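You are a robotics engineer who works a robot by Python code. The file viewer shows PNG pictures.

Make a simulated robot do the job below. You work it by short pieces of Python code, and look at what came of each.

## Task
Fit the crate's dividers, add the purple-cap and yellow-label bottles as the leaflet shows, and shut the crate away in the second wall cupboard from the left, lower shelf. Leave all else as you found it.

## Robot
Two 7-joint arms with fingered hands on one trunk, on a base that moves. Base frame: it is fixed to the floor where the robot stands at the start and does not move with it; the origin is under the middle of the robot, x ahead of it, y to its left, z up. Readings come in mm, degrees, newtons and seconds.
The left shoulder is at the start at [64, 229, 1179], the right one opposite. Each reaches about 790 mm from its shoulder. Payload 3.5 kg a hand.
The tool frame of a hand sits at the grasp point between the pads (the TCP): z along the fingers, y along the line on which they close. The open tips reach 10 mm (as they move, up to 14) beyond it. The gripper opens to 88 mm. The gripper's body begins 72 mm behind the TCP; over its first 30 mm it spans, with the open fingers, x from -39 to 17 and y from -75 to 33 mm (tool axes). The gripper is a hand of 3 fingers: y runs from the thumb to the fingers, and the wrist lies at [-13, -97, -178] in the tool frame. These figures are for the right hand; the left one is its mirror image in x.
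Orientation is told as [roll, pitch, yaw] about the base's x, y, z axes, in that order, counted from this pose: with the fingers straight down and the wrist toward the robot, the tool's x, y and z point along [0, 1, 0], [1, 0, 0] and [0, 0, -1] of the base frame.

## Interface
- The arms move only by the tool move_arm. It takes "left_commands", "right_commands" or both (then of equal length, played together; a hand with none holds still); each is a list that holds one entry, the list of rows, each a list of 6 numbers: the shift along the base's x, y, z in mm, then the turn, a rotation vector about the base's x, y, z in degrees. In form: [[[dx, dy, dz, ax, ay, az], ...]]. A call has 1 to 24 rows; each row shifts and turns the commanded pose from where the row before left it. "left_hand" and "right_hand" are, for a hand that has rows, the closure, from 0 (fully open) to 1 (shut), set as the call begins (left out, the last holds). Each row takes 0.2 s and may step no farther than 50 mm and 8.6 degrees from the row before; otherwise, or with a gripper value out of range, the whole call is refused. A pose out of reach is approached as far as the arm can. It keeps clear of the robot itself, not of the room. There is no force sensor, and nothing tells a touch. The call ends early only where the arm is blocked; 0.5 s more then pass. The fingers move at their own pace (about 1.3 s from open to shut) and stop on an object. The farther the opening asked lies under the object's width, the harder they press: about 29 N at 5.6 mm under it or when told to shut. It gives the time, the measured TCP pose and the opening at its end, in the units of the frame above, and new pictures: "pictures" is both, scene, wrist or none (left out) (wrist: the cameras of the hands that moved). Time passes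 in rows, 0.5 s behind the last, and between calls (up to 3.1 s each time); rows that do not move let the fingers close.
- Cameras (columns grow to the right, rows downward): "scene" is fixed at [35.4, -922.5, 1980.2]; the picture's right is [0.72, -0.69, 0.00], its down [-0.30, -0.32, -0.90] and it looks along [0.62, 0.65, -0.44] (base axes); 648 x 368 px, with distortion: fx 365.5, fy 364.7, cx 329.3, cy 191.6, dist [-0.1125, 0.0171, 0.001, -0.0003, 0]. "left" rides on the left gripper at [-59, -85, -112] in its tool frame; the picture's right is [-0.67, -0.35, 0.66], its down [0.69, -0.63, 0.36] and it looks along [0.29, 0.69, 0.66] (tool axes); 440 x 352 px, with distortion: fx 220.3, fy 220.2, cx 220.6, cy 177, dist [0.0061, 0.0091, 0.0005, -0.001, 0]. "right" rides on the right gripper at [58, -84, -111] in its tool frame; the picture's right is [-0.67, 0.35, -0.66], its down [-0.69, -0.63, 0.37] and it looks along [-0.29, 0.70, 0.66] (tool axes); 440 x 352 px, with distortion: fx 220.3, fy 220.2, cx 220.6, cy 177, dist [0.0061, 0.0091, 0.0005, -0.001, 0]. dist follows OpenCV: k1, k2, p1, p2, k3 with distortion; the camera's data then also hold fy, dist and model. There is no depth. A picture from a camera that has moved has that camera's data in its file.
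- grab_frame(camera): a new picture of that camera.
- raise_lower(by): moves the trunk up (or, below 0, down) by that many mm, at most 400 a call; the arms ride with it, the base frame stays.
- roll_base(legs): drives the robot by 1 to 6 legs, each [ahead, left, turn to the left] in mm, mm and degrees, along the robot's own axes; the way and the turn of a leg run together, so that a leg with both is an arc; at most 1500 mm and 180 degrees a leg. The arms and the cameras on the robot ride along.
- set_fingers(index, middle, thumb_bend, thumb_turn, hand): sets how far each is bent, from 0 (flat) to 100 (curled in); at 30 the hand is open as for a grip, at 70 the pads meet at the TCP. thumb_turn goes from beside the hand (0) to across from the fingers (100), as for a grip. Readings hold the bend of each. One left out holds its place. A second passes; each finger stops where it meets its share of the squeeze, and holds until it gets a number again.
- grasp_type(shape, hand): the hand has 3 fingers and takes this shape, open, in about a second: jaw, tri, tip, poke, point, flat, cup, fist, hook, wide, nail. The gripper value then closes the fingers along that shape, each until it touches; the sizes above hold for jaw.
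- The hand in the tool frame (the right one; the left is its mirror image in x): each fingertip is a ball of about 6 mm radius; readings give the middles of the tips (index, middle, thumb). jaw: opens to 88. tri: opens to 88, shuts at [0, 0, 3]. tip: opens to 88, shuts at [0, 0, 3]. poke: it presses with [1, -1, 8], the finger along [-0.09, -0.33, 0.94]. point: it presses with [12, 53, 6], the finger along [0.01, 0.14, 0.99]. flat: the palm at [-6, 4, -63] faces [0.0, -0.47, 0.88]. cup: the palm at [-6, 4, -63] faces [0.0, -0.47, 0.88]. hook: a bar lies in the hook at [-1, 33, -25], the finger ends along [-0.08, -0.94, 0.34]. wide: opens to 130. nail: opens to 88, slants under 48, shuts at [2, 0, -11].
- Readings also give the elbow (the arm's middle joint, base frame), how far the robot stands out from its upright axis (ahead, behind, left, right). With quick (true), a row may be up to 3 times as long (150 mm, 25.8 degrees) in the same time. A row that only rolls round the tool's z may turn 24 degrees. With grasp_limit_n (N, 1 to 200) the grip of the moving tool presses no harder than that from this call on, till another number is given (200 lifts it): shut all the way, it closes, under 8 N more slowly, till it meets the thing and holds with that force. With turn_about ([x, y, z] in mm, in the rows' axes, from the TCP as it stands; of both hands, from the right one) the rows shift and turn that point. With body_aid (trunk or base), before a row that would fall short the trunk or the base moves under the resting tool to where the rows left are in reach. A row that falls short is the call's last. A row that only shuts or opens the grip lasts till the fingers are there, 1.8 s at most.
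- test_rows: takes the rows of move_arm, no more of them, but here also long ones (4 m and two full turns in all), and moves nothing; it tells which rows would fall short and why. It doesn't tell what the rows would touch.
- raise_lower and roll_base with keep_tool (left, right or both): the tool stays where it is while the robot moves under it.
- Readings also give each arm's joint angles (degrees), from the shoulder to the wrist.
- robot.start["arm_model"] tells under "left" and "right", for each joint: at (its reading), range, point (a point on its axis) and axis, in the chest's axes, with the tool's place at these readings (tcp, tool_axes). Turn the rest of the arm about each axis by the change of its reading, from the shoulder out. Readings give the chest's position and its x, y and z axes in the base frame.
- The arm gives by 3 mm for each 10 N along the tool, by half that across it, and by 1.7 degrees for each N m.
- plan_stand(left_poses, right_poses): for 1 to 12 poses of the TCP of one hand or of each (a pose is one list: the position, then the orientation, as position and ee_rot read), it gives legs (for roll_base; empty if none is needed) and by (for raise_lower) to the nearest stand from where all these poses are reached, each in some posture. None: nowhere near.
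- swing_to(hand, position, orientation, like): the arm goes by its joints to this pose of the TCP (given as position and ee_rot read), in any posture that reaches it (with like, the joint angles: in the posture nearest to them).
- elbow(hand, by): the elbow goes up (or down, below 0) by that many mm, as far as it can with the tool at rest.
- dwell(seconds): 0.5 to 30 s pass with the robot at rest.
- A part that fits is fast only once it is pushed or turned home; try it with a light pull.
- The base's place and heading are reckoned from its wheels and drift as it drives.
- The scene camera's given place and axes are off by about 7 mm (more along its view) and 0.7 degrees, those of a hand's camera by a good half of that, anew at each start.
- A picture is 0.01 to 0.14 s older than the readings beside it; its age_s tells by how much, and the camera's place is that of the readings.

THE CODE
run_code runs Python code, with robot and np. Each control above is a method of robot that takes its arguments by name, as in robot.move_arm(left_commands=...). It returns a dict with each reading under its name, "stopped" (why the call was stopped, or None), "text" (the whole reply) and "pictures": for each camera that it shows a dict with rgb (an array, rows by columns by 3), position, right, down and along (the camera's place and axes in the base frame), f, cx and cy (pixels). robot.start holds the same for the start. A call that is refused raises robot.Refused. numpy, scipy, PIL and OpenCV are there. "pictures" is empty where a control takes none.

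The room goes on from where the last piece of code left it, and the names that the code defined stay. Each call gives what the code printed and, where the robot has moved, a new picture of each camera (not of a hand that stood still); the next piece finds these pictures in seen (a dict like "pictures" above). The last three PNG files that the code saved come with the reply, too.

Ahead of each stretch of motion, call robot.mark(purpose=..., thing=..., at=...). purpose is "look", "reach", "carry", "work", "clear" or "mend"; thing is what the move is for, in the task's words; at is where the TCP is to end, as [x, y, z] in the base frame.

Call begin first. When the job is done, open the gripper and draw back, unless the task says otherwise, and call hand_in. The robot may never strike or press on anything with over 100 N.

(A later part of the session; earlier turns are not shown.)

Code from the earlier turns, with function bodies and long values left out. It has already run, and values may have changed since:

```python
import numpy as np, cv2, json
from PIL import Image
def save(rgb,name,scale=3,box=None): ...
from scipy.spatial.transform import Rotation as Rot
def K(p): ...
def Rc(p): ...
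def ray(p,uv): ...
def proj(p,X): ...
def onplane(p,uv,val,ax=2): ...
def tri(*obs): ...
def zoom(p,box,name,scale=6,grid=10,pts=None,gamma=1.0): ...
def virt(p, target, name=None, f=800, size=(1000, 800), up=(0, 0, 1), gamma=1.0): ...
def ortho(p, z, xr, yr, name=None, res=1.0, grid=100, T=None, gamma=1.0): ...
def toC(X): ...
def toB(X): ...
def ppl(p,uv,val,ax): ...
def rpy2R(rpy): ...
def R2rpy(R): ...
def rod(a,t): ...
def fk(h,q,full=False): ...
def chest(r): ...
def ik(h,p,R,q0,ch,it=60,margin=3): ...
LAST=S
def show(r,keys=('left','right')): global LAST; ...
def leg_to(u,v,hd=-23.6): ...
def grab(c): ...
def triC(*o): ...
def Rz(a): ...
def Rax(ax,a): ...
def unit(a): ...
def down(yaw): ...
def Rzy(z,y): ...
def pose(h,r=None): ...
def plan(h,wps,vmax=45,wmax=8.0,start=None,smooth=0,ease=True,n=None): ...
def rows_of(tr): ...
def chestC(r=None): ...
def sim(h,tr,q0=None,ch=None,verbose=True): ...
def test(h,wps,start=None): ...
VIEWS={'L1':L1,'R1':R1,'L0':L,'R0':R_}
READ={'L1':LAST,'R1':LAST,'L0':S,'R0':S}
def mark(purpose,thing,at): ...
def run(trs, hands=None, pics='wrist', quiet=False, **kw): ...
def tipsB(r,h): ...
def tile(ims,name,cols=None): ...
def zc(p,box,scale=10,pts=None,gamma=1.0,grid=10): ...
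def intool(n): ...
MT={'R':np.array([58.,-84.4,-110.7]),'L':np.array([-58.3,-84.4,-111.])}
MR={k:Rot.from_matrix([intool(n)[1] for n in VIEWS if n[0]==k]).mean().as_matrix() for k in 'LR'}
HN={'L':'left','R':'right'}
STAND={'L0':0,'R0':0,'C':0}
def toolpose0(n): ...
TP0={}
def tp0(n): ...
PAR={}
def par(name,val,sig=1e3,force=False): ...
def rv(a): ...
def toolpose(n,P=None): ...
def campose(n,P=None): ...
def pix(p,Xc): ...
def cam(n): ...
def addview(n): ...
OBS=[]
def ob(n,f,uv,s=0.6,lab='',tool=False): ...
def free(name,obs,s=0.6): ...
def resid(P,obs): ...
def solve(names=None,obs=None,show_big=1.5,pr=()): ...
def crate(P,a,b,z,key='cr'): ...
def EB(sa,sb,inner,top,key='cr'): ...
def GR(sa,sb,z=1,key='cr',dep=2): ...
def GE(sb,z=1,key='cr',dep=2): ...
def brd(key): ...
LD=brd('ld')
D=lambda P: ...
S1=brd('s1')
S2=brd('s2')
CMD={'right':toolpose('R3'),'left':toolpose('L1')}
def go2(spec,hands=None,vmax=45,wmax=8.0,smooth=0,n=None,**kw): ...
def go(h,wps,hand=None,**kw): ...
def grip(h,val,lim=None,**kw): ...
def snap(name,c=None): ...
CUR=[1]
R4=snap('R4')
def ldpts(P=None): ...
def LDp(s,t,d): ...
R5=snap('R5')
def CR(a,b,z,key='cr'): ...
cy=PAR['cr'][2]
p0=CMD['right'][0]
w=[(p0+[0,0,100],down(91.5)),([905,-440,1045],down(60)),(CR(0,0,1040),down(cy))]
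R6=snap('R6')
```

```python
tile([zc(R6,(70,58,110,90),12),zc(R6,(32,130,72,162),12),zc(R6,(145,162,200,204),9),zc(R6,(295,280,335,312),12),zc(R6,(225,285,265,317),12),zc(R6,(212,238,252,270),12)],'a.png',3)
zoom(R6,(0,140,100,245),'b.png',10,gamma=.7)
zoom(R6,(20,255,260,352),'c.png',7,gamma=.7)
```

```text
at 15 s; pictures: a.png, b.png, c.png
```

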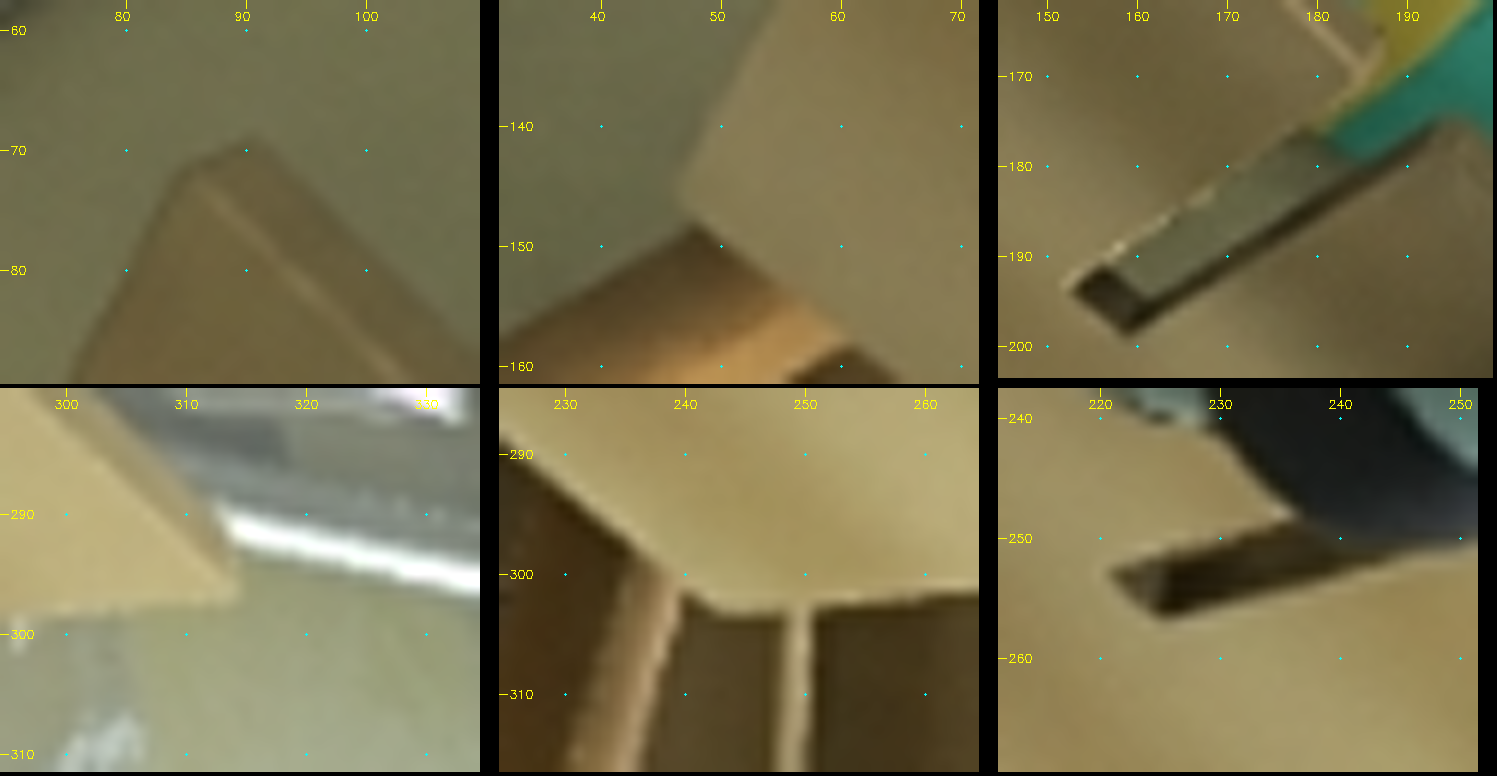

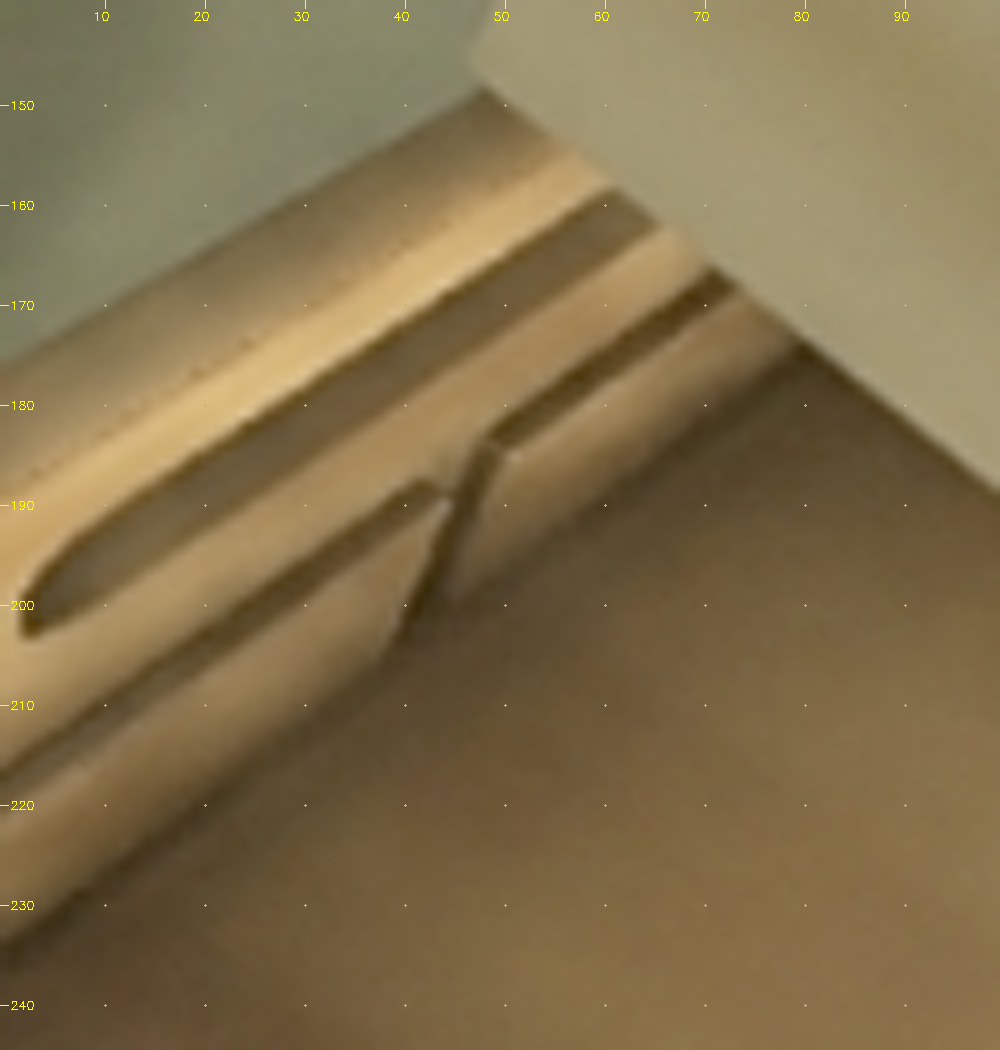

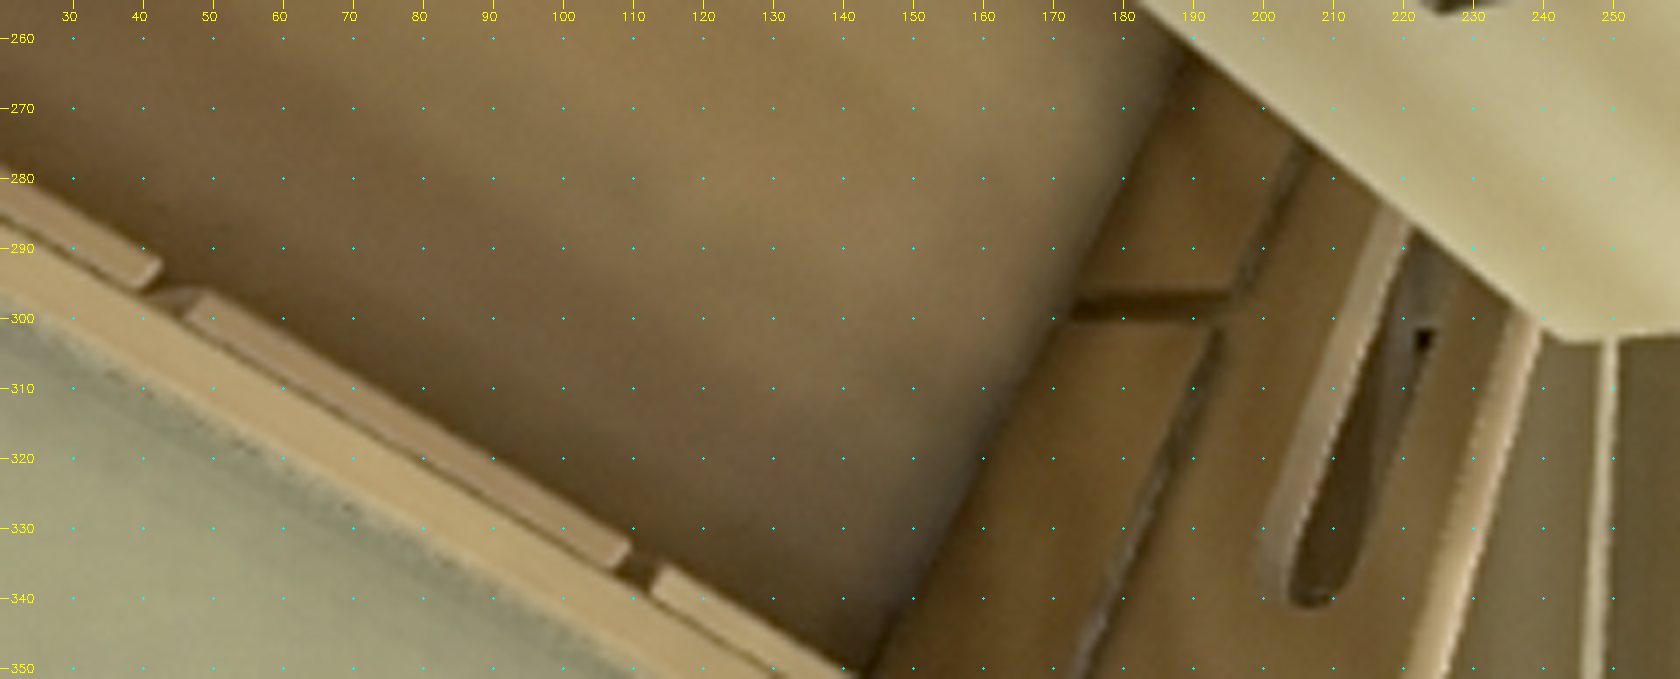

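```python
par('tw',[6.],2)
def HB(key):   # board in tool frame; c: x,y,z of top middle, rotvec
    def g(P,s,t,d):
        c=P[key]; return c[:3]+rv(c[3:])@np.array([-s,t,d])
    return g
par('lh',[0,-2,-16,0,0,0],[10,5,10,10,10,10]); LH=HB('lh')
def LHp(s,t,d,g=LH): return lambda P:g(P,s*D(P)[0],t*D(P)[2]/2,d*D(P)[1])
for f,uv in [(LHp(-1,-1,0),(85,71.7)),(LHp(-1,1,0),(90.7,68.5)),(LHp(-1,-1,1),(45.8,146.6)),(LHp(1,-1,0),(314.3,297.2)),(LHp(1,-1,1),(242.8,303.7)),
  (lambda P:LH(P,-D(P)[3],-D(P)[2]/2,D(P)[4]),(155.6,196.2)),(lambda P:LH(P,D(P)[3],-D(P)[2]/2,D(P)[4]),(222.8,254.8)),(lambda P:LH(P,-D(P)[3],-D(P)[2]/2,0),(188.6,174))]:
    ob('R6',f,uv,0.5,'lh',True)
cd=lambda P:P['cd']
def CP(fa,key='cr'): return lambda P:crate(P,*fa(P['cd'],P),key)
def CL(fa,fb,key='cr'): return lambda P:np.array([crate(P,*fa(P['cd'],P),key),crate(P,*fb(P['cd'],P),key)])
for f,uv in [(GE(1,1,dep=0),(47.5,187.2)),(CP(lambda c,P:(0,c[1]-c[2],c[4])),(45,184.8)),(GE(1,0,dep=0),(41.5,202.5)),(GE(-1,1,dep=0),(193.7,298.2)),(GE(-1,0,dep=0),(172.6,298.4)),
   (GR(-1,1,dep=0),(45.8,293.9)),(GR(-1,-1,dep=0),(112,333.9)),(CP(lambda c,P:(-c[0]+P['tw'][0],c[5],c[4])),(42.8,297.9)),(CP(lambda c,P:(-c[0]+P['tw'][0],-c[5],c[4])),(109.6,337.8))]:
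    ob('R6',f,uv,0.5,'g6')
def ET(sb,inner,key='cr'): return CL(lambda c,P:(-50,sb*(c[1]-inner*c[2]),c[3]),lambda c,P:(50,sb*(c[1]-inner*c[2]),c[3]),key)
for f,uv in [(ET(1,0),(0,176)),(ET(1,0),(47.5,148)),(ET(1,1),(0,188)),(ET(1,1),(55,154.5)),(ET(-1,1),(235,298)),(ET(-1,1),(220.5,350)),(ET(-1,0),(239.8,301.5)),(ET(-1,0),(226,350))]:
    ob('R6',f,uv,0.6,'et6')
ob('R6',lambda P:P['p_foot'],(86.5,44.7),0.6,'foot'); ob('R6',lambda P:P['p_faTR'],(28.5,19.3),0.8,'faTR')
solve(pr=['mR','cr','zc','cd','tw','ldd','lh','v_R6'])
def inhand_report(n,g,half,H,key='cr'):
    p,R=toolpose(n); c=PAR[key]
    for s in (-1,1):
        for d in (0,1):
            X=p+R@g(PAR,s*half,0,d*H); print(s,d,((X-[c[0],c[1],PAR['zc'][0]])@Rz(c[2])).round(1))
inhand_report('R6',LH,PAR['ldd'][0],PAR['ldd'][1]); print(toolpose('R6')[0]-CMD['right'][0])
```

```text
rms 0.57 [('R3', 'ld', [2.0, -0.1])]
mR [4.61, -7.01, -7.37, 0.14, -0.5, 0.3] +- [0.64, 0.81, 0.74, 0.14, 0.1, 0.15]
cr [915.39, -234.99, -14.88] +- [0.85, 0.66, 0.19]
zc [821.54] +- [1.22]
cd [80.89, 119.58, 6.9, 138.62, 64.84, 36.82, 71.85, 108.34, 10.56] +- [0.36, 0.41, 0.32, 1.04, 1.18, 0.26, 0.37, 0.48, 1.51]
tw [5.67] +- [0.49]
ldd [111.55, 77.73, 4.49, 36.83, 38.25] +- [0.61, 0.7, 0.27, 0.26, 0.47]
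lh [0.44, 0.44, -15.92, 5.44, 1.23, -1.19] +- [0.51, 0.72, 0.79, 0.33, 0.18, 0.23]
v_R6 [-0.37, 0.28, -0.11, 0.03, 0.03, -0.0] +- [0.66, 0.7, 0.64, 0.09, 0.09, 0.08]
-1 0 [ -2.  113.  239.3]
-1 1 [ -9.5 114.8 161.9]
1 0 [   3.9 -110.   233.3]
1 1 [  -3.5 -108.1  156. ]
[1.30599026 0.23777661 1.91521959]
at 15 s; pictures: none, as the robot has not moved
```

```python
def board_target(key,a,b,zbot,H,yaw_off=0,ck='cr'):
    c=PAR[key]; Rt=down(PAR[ck][2]+yaw_off)@rv(c[3:]).T
    top=crate(PAR,a,b,zbot+H,ck); return top-Rt@c[:3],Rt
CMD['right']=toolpose('R6')
r=go('right',[board_target('lh',0,0,141,PAR['ldd'][1])],vmax=10,wmax=3)
R7=snap('R7')
def crate_wire(key='cr'):
    c=PAR['cd']; f=lambda a,b,z:crate(PAR,a,b,z,key); L_=[]; g=2.9
    for sb in (-1,1):
        for bb in (c[1],c[1]-c[2]):
            L_+=[(f(-c[0],sb*bb,c[3]),f(c[0],sb*bb,c[3]))]
        for sa in (-1,1):
            L_+=[(f(sa*g,sb*c[7],c[4]),f(sa*g,sb*c[7],c[8])),(f(sa*g,sb*c[7],c[4]),f(sa*c[6],sb*c[7],c[4])),(f(sa*c[0],sb*c[1],0),f(sa*c[0],sb*c[1],c[3]))]
            for gg in (-g,g): L_+=[(f(sa*c[6],sb*c[5]+gg,c[4]),f(sa*(c[0]-PAR['tw'][0]),sb*c[5]+gg,c[4]))]
            L_+=[(f(sa*c[0],0,c[4]),f(sa*c[0],sb*c[1],c[4]))]
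    return L_
def board_wire(n,g,half,H,th=4.5):
    p,R=toolpose(n); q=lambda s,t,d:p+R@g(PAR,s*half,t*th/2,d*H)
    return [(q(-1,-1,0),q(1,-1,0)),(q(-1,1,0),q(1,1,0)),(q(-1,-1,1),q(1,-1,1)),(q(-1,-1,0),q(-1,-1,1)),(q(1,-1,0),q(1,-1,1))]
def over(n,segs,box,name=None,scale=5,gamma=.75,grid=10):
    im=zc(VIEWS[n],box,scale,None,gamma,grid).copy(); c=cam(n)
    for a,b in segs:
        X=a+(b-a)*np.linspace(0,1,max(3,int(np.linalg.norm(b-a)/3)))[:,None]; uv=proj(c,X)
        for u,v in uv:
            if abs(u)<3000 and abs(v)<3000: cv2.circle(im,(int((u-box[0]+.5)*scale),int((v-box[1]+.5)*scale)),1,(255,0,0),-1)
    if name: Image.fromarray(im).save(name)
    return im
W=crate_wire()+board_wire('R7',LH,PAR['ldd'][0],PAR['ldd'][1])
over('R7',W,(0,55,330,352),'a.png',4,grid=20); tile([over('R7',W,(10,115,100,215),None,8),over('R7',W,(165,260,265,345),None,8)],'b.png')
inhand_report('R7',LH,PAR['ldd'][0],PAR['ldd'][1])
```

```text
t 16.2 stopped None
right C [ 917.1 -234.3 1024.5] gap 0.1 z [ 0.082 -0.044 -0.996] y [ 0.957 -0.276  0.091] q [106.0, 57.7, -85.0, 122.9, 97.2, -110.6, 142.5] elbow [ 758.7 -488.6 1248.4]
   right read-cmd [0.9 1.7 0.1] [ 0.14  0.22 -0.08]
-1 0 [  1.1 112.6 219.2]
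-1 1 [  0.8 112.7 141.4]
1 0 [   0.3 -110.5  219. ]
1 1 [   0.  -110.4  141.2]
at 16 s; pictures: scene, right, a.png, b.png
```

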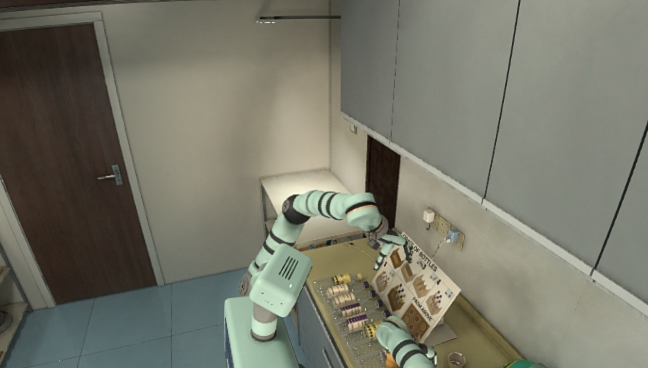

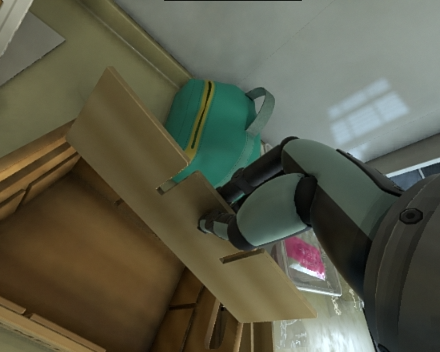

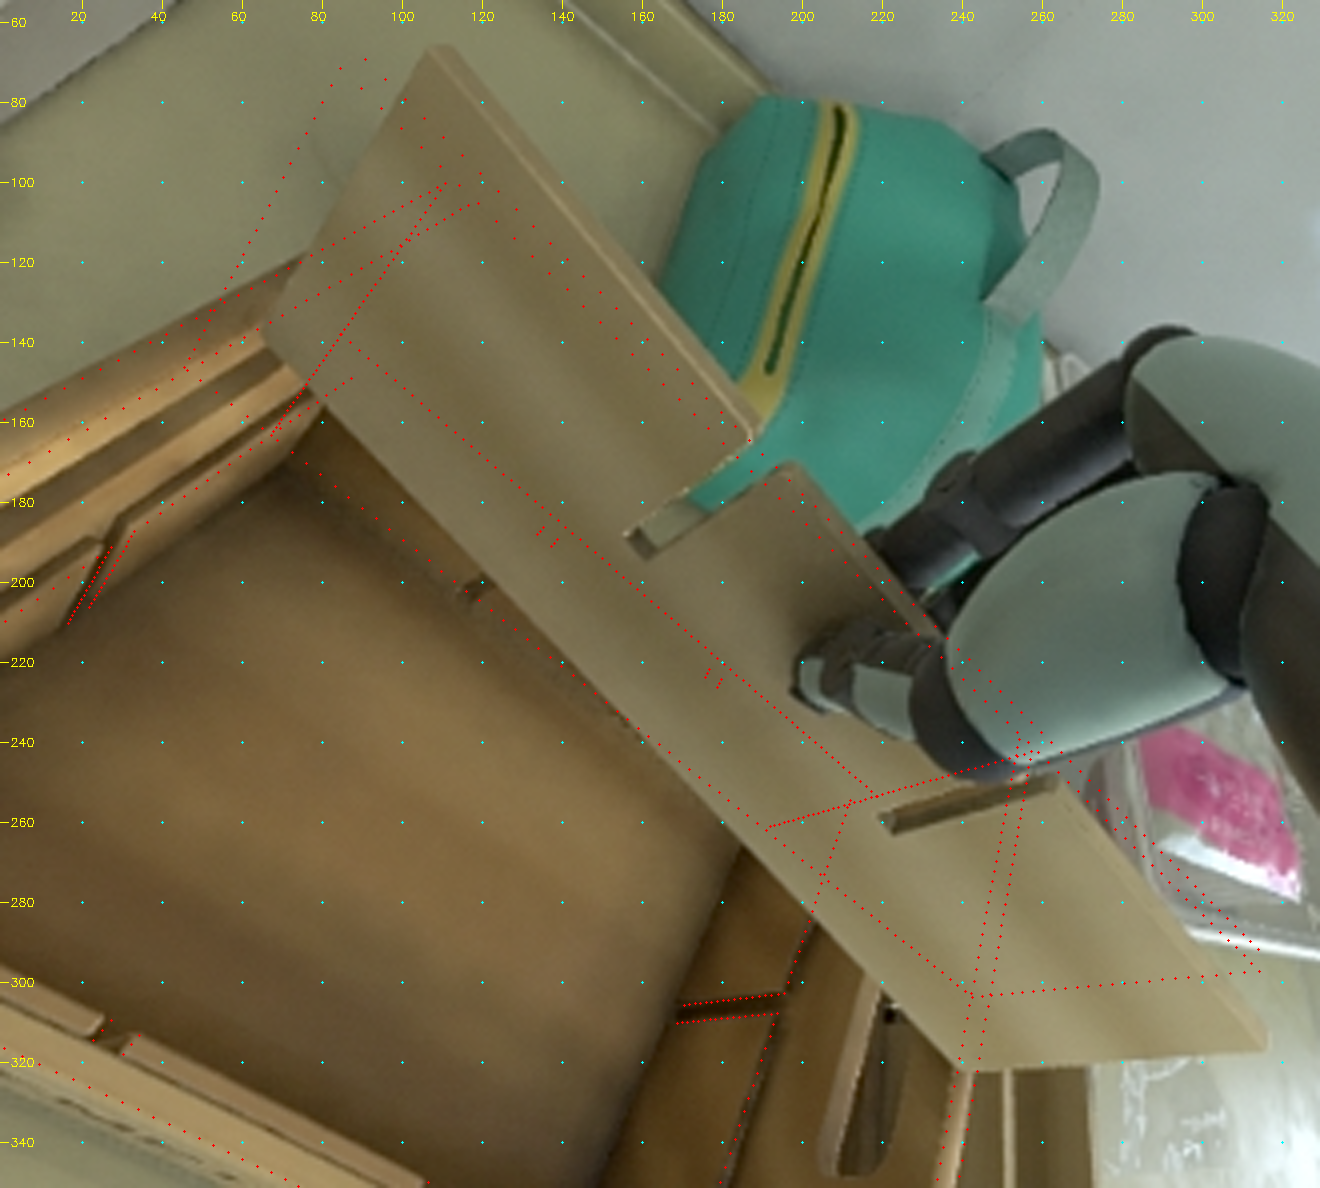

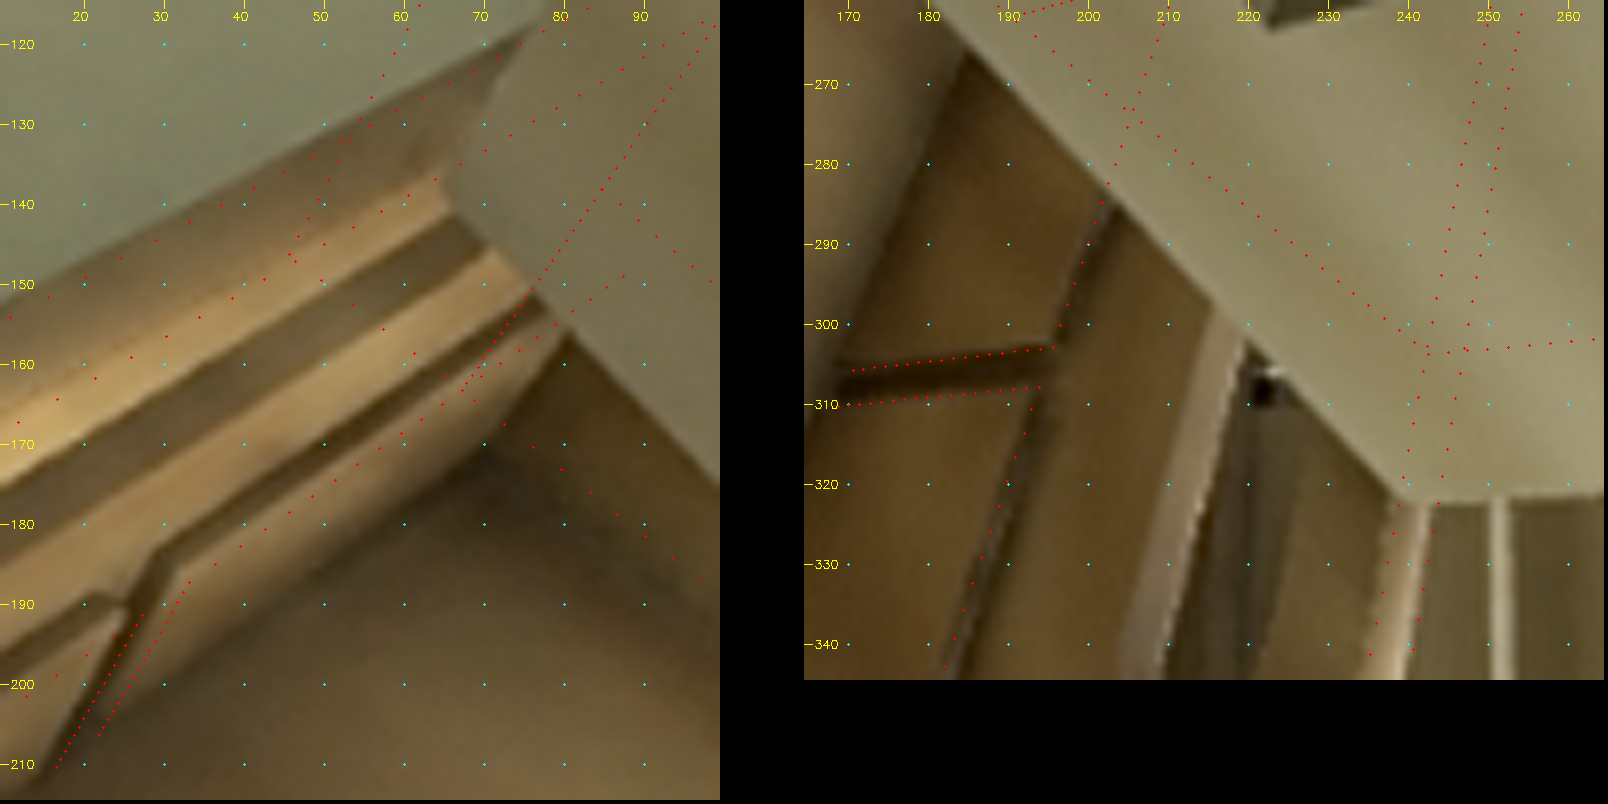

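```python
for n in ['R5','R6','R7']: print(n,READ[n]['right_fingertips'],READ[n]['right_bend'],READ[n]['right_finger_gap'])
par('lh7',PAR['lh'],[10,5,10,10,10,10]); LH7=HB('lh7')
tile([zc(R7,(90,55,130,87),12),zc(R7,(50,122,90,154),12),zc(R7,(148,158,203,200),9),zc(R7,(295,298,335,330),12),zc(R7,(222,305,262,337),12),zc(R7,(212,240,272,272),8)],'a.png',3)
q=grab('right'); print(np.abs(q['rgb'].astype(int)-R7['rgb']).mean())
tile([zc(R6,(180,150,280,260),7,gamma=.6),zc(q,(180,150,280,260),7,gamma=.6)],'b.png')
```

```text
R5 [[5.6, 3.1, 3.2], [-10.1, 3.3, 3.2], [-0.4, -7.7, 2.0]] [70.0, 71.0, 68.0, 100.0] 0.1
R6 [[5.2, 3.0, 3.8], [-7.8, 4.7, 2.3], [0.7, -6.7, 2.1]] [70.0, 71.0, 68.0, 100.0] 0.1
R7 [[5.1, 4.0, 4.8], [-10.8, 3.3, 2.5], [2.1, -6.5, 1.8]] [70.0, 71.0, 68.0, 100.0] 0.1
4.6681344696969695
at 16 s; pictures: a.png, b.png
```

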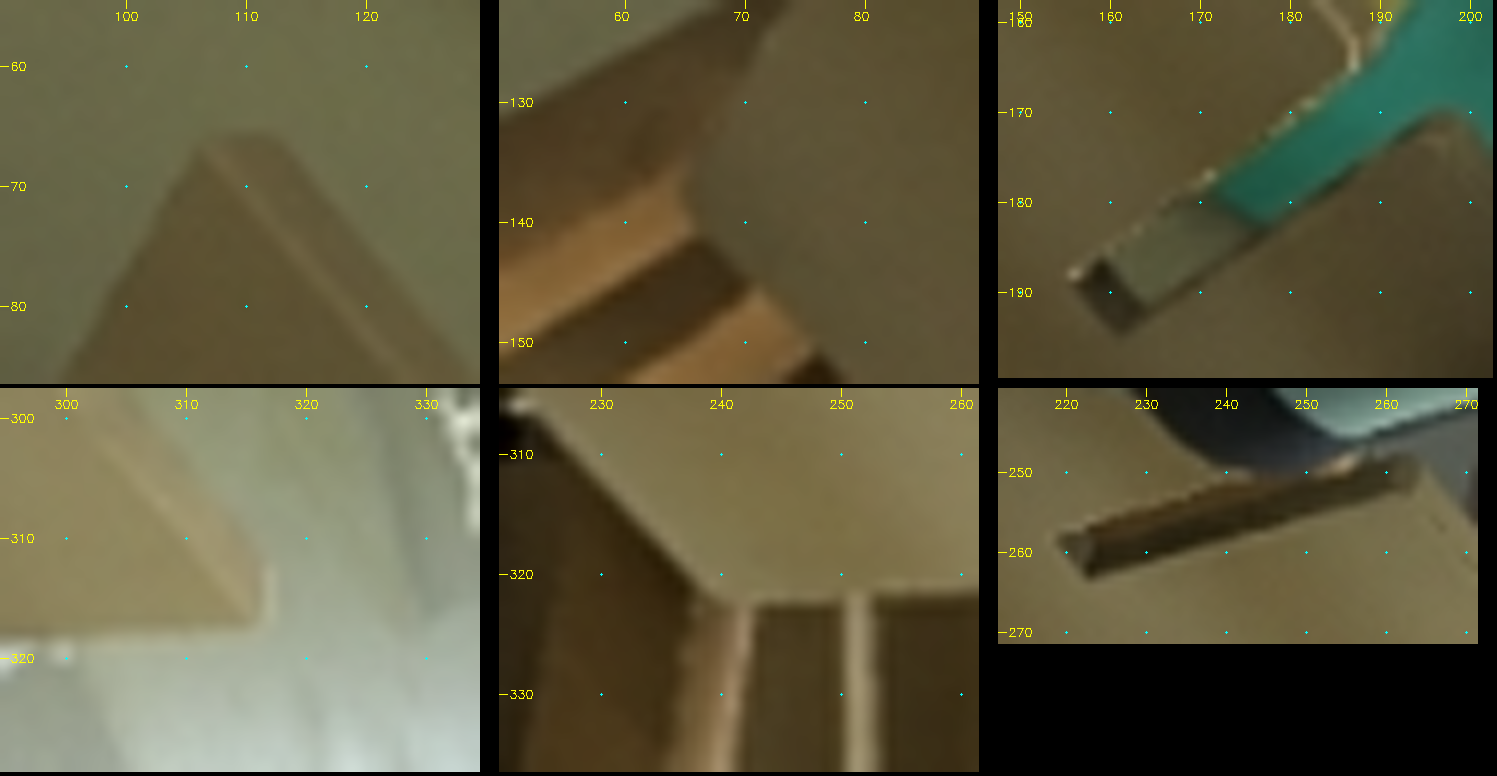

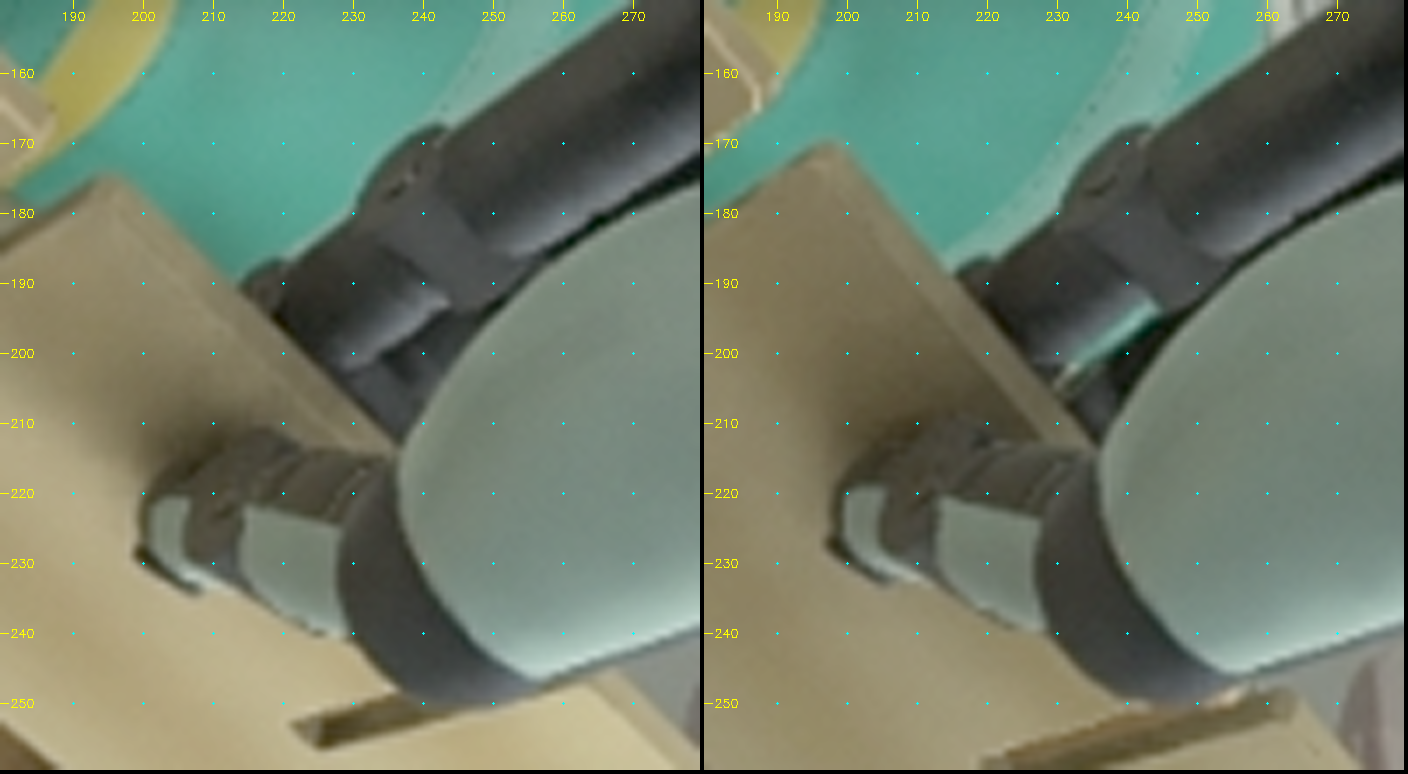

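```python
def fit_hand(n,key,pts,init,extra=()):
    par(key,init,[10,5,10,10,10,10],force=True); g=HB(key); o=[]
    for f,uv in pts: o.append((n,f(g),np.array(uv,float),0.5,key,True))
    solve([key],o,pr=[key]); return g
def lp(s,t,d): return lambda g:LHp(s,t,d,g)
def lslot(s,d): return lambda g:(lambda P:g(P,s*D(P)[3],-D(P)[2]/2,d*D(P)[4]))
LH7=fit_hand('R7','lh7',[(lp(-1,-1,0),(106.5,66)),(lp(-1,1,0),(111.8,65)),(lp(-1,-1,1),(64,137.5)),(lp(1,-1,0),(316,317.5)),(lp(1,1,0),(316.5,312)),(lp(1,-1,1),(239.7,322.6)),(lslot(-1,1),(158.6,191.6)),(lslot(1,1),(220.7,261))],PAR['lh'])
for f,uv in [(GE(1,1,dep=0),(28.3,187.8)),(GE(-1,1,dep=0),(194.5,305)),(GE(-1,0,dep=0),(169,307.3)),(ET(1,0),(10,152.3)),(ET(1,0),(76,117.5)),(ET(1,1),(10,165.5)),(ET(1,1),(64,136.5)),(ET(-1,1),(237.7,322)),(ET(-1,0),(242.7,323)),(GR(-1,1,dep=0),(27.7,310.5))]:
    ob('R7',f,uv,0.7,'g7')
solve(['v_R7'],[o for o in OBS if o[0]=='R7'],pr=['v_R7'])
inhand_report('R7',LH7,PAR['ldd'][0],PAR['ldd'][1])
r=robot.dwell(seconds=1.0); show(r,('right',)); print(r['right_fingertips'])
snap('R8'); over('R8',board_wire('R8',LH7,PAR['ldd'][0],PAR['ldd'][1]),(0,55,330,352),'a.png',4,grid=20);
```

```text
rms 0.53 []
lh7 [0.91, 0.44, -16.36, 6.59, 0.29, 7.25] +- [0.29, 0.26, 0.23, 0.28, 0.18, 0.17]
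rms 0.81 [('R7', 'g7', [1.5, 0.5])]
v_R7 [-0.13, -1.05, 0.31, -0.05, 0.02, 0.01] +- [0.36, 0.27, 0.41, 0.09, 0.09, 0.09]
-1 0 [ 17.6 110.8 218.6]
-1 1 [ 15.8 110.2 140.8]
1 0 [ -16.  -109.8  221. ]
1 1 [ -17.8 -110.4  143.3]
t 17.2 stopped None
right C [ 917.1 -234.3 1024.5] gap 0.1 z [ 0.082 -0.044 -0.996] y [ 0.957 -0.276  0.091] q [105.9, 57.7, -85.0, 122.9, 97.2, -110.5, 142.4] elbow [ 758.7 -488.6 1248.4]
[[5.1, 4.0, 4.8], [-10.9, 3.1, 3.1], [1.4, -7.0, 1.9]]
at 17 s; pictures: scene, a.png
```

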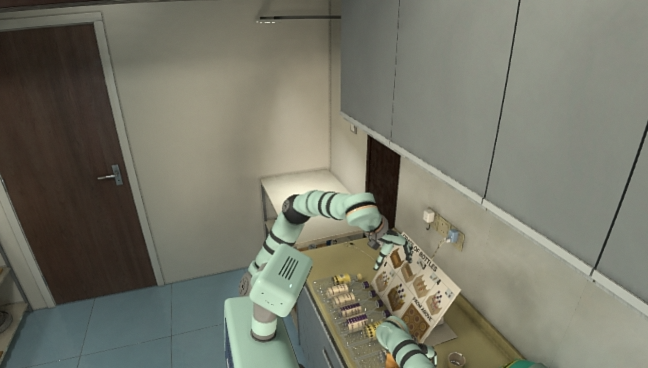

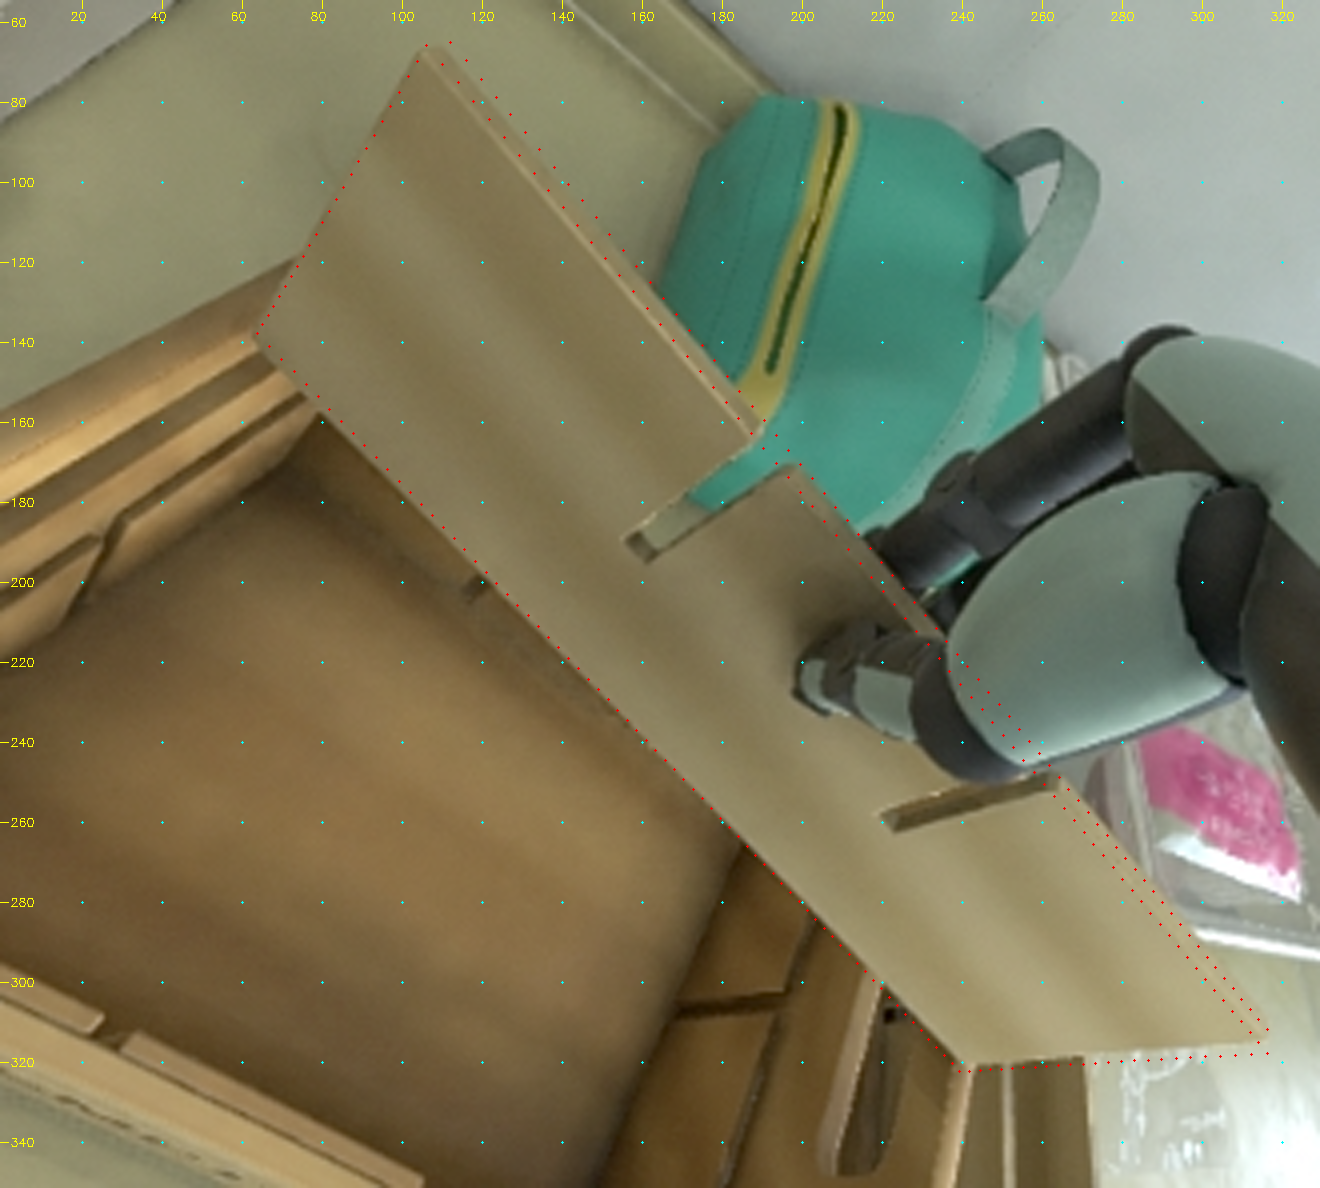

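```python
from scipy.ndimage import map_coordinates
def projf(n,f,tool,P=None):
    P=P or PAR
    if tool:
        m=P['m'+n[0]]; Xc=(f(P)-MT[n[0]]-m[:3])@(rv(m[3:])@MR[n[0]]).T
    else:
        o,R=campose(n,P); Xc=(f(P)-o)@R.T
    return Xc
def edge_obs(n,f,tool=False,ts=(.15,.35,.55,.75,.9),search=4,s=0.5,minc=5,lab='e',pol=0):
    im=VIEWS[n]['rgb'].astype(float); Xc=projf(n,f,tool); out=[]
    for t in ts:
        c=pix(VIEWS[n],Xc[0]+(Xc[1]-Xc[0])*t); c2=pix(VIEWS[n],Xc[0]+(Xc[1]-Xc[0])*(t+.01)); tg=unit(c2-c); nm=np.array([-tg[1],tg[0]])
        if not(3<c[0]<im.shape[1]-4 and 3<c[1]<im.shape[0]-4): continue
        k=np.arange(-search-1,search+1.01,.25); al=np.arange(-3,3.1,1)
        pts=c+k[:,None,None]*nm+al[None,:,None]*tg
        v=np.stack([map_coordinates(im[...,j],[pts[...,1],pts[...,0]],order=1,mode='nearest') for j in range(3)],-1).mean(1)
        dv=v[6:]-v[:-6]; g=np.linalg.norm(dv,axis=1); kk=k[3:-3]
        if pol: g=g*(np.sign(dv.sum(1))==pol)
        i=int(np.argmax(g*np.exp(-.5*(kk/(search*1.2))**2)))
        if g[i]<minc or i<2 or i>len(g)-3: continue
        lo,hi=max(0,i-4),min(len(g),i+5); w=np.clip(g[lo:hi]-.6*g[i],0,None); off=(kk[lo:hi]*w).sum()/w.sum()
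        ff=(lambda P,f=f,t=t:(lambda X:np.array([X[0]+(X[1]-X[0])*(t-.05),X[0]+(X[1]-X[0])*(t+.05)]))(f(P)))
        out.append((n,ff,c+off*nm,s,lab,tool))
    return out
def seg(fa,fb): return lambda P:np.array([fa(P),fb(P)])
def long_edges(g):
    q=lambda s,t,d:LHp(s,t,d,g); sl=lambda s,e,d:(lambda P:g(P,s*D(P)[3]+e*2.75,-D(P)[2]/2,d*D(P)[4]))
    return [(seg(q(-1,-1,1),q(1,-1,1)),(.04,.1,.2,.3,.45,.6,.75,.9,.96)),(seg(q(-1,-1,0),q(-1,-1,1)),(.1,.25,.4,.55,.7)),(seg(q(1,-1,0),q(1,-1,1)),(.1,.25,.4,.55,.75)),(seg(q(-1,1,0),q(1,1,0)),(.03,.08,.15,.22,.28,.85,.92,.97))]
def track(n,key,init,edges,searches=(5,3,2)):
    par(key,init,[10,5,10,10,10,10],force=True); g=HB(key)
    for sr in searches:
        o=sum([edge_obs(n,f,True,ts,sr) for f,ts in edges(g)],[]); solve([key],o,show_big=99 if sr!=searches[-1] else 1.2)
    print(key,PAR[key].round(2),len(o)); return g
LH8=track('R8','lh8',PAR['lh7'],long_edges)
PAR['v_R8']=PAR['v_R7'].copy()
inhand_report('R8',LH8,PAR['ldd'][0],PAR['ldd'][1])
CMD['right']=toolpose('R7')
H=PAR['ldd'][1]
r=go('right',[board_target('lh8',0,0,139,H,-8),board_target('lh8',0,0,122,H,-8),board_target('lh8',0,0,73,H,0)],vmax=14,wmax=2,smooth=1)
snap('R9'); LH9=track('R9','lh9',PAR['lh8'],long_edges)
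inhand_report('R9',LH9,PAR['ldd'][0],H)
over('R9',crate_wire()+board_wire('R9',LH9,PAR['ldd'][0],H),(0,40,340,352),'a.png',4,grid=20);
```

```text
Traceback (most recent call last):
  File "code30", line 33, in track
    o=sum([edge_obs(n,f,True,ts,sr) for f,ts in edges(g)],[]); solve([key],o,show_big=99 if sr!=searches[-1] else 1.2)
                                                               ~~~~~^^^^^^^^^^^^^^^^^^^^^^^^^^^^^^^^^^^^^^^^^^^^^^^^^^
  File "code21", line 69, in solve
    o=least_squares(F,x0,method='lm',max_nfev=12*len(x0),xtol=1e-5,ftol=1e-5); PAR.update(unp(o.x))
  File "code21", line 67, in F
    r=np.concatenate(resid(unp(x),obs)); r=r/(1+(r/3)**2)**.25
                     ~~~~~^^^^^^^^^^^^
  File "code21", line 51, in resid
    m=P['m'+n[0]]; Xc=rv(m[3:])@MR[n[0]]@(f(P)-MT[n[0]]-m[:3])
                      ~~~~~~~~~~~~~~~~~~^^~~~~~~~~~~~~~~~~~~~~
ValueError: matmul: Input operand 1 has a mismatch in its core dimension 0, with gufunc signature (n?,k),(k,m?)->(n?,m?) (size 2 is different from 3)
at 17 s; pictures: none, as the robot has not moved
```

```python
def resid(P,obs):
    cp={}; out=[]
    for n,f,uv,s,lab,tool in obs:
        k=(n,tool)
        if k not in cp:
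            if tool: m=P['m'+n[0]]; cp[k]=(MT[n[0]]+m[:3],rv(m[3:])@MR[n[0]])
            else: cp[k]=campose(n,P)
        o,R=cp[k]; w=pix(VIEWS[n],(f(P)-o)@R.T)
        if w.ndim==2:
            t=unit(w[1]-w[0]); e=uv-w[0]; out.append(np.array([e[0]*t[1]-e[1]*t[0],0])/s)
        else: out.append((w-uv)/s)
    return out
LH8=track('R8','lh8',PAR['lh7'],long_edges)
PAR['v_R8']=PAR['v_R7'].copy()
inhand_report('R8',LH8,PAR['ldd'][0],PAR['ldd'][1])
assert abs(PAR['lh8'][5]-7)<2
CMD['right']=toolpose('R7')
H=PAR['ldd'][1]
r=go('right',[board_target('lh8',0,0,140,H,-8),board_target('lh8',0,0,122,H,-8),board_target('lh8',0,0,73,H,0)],vmax=14,wmax=2,smooth=1)
snap('R9'); LH9=track('R9','lh9',PAR['lh8'],long_edges)
inhand_report('R9',LH9,PAR['ldd'][0],H)
over('R9',crate_wire()+board_wire('R9',LH9,PAR['ldd'][0],H),(0,40,340,352),'a.png',4,grid=20);
```

```text
rms 1.58 []
rms 0.43 []
rms 0.42 []
lh8 [  1.24   1.29 -16.28   7.29  -0.16   6.51] 26
-1 0 [ 17.1 111.2 217.5]
-1 1 [ 14.3 110.  139.8]
1 0 [ -13.7 -109.7  222. ]
1 1 [ -16.5 -110.9  144.4]
t 19.3 stopped None
right C [ 914.6 -236.4  957. ] gap 0.1 z [ 0.128 -0.027 -0.991] y [ 0.982 -0.14   0.131] q [94.5, 57.7, -86.9, 126.8, 76.9, -102.8, 137.7] elbow [ 760.4 -508.8 1197.2]
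   right read-cmd [-1.3  0.   1. ] [-0.27 -0.18  0.21]
rms 3.49 []
rms 2.01 []
rms 0.96 [('R9', 'e', [-1.4, 0.0])]
lh9 [-11.18   0.32 -15.71   8.1    1.08   1.37] 17
-1 0 [-10.6  98.3 152.1]
-1 1 [-11.6  99.2  74.4]
1 0 [  10.5 -123.8  149.1]
1 1 [   9.5 -122.9   71.4]
at 19 s; pictures: scene, right, a.png
```

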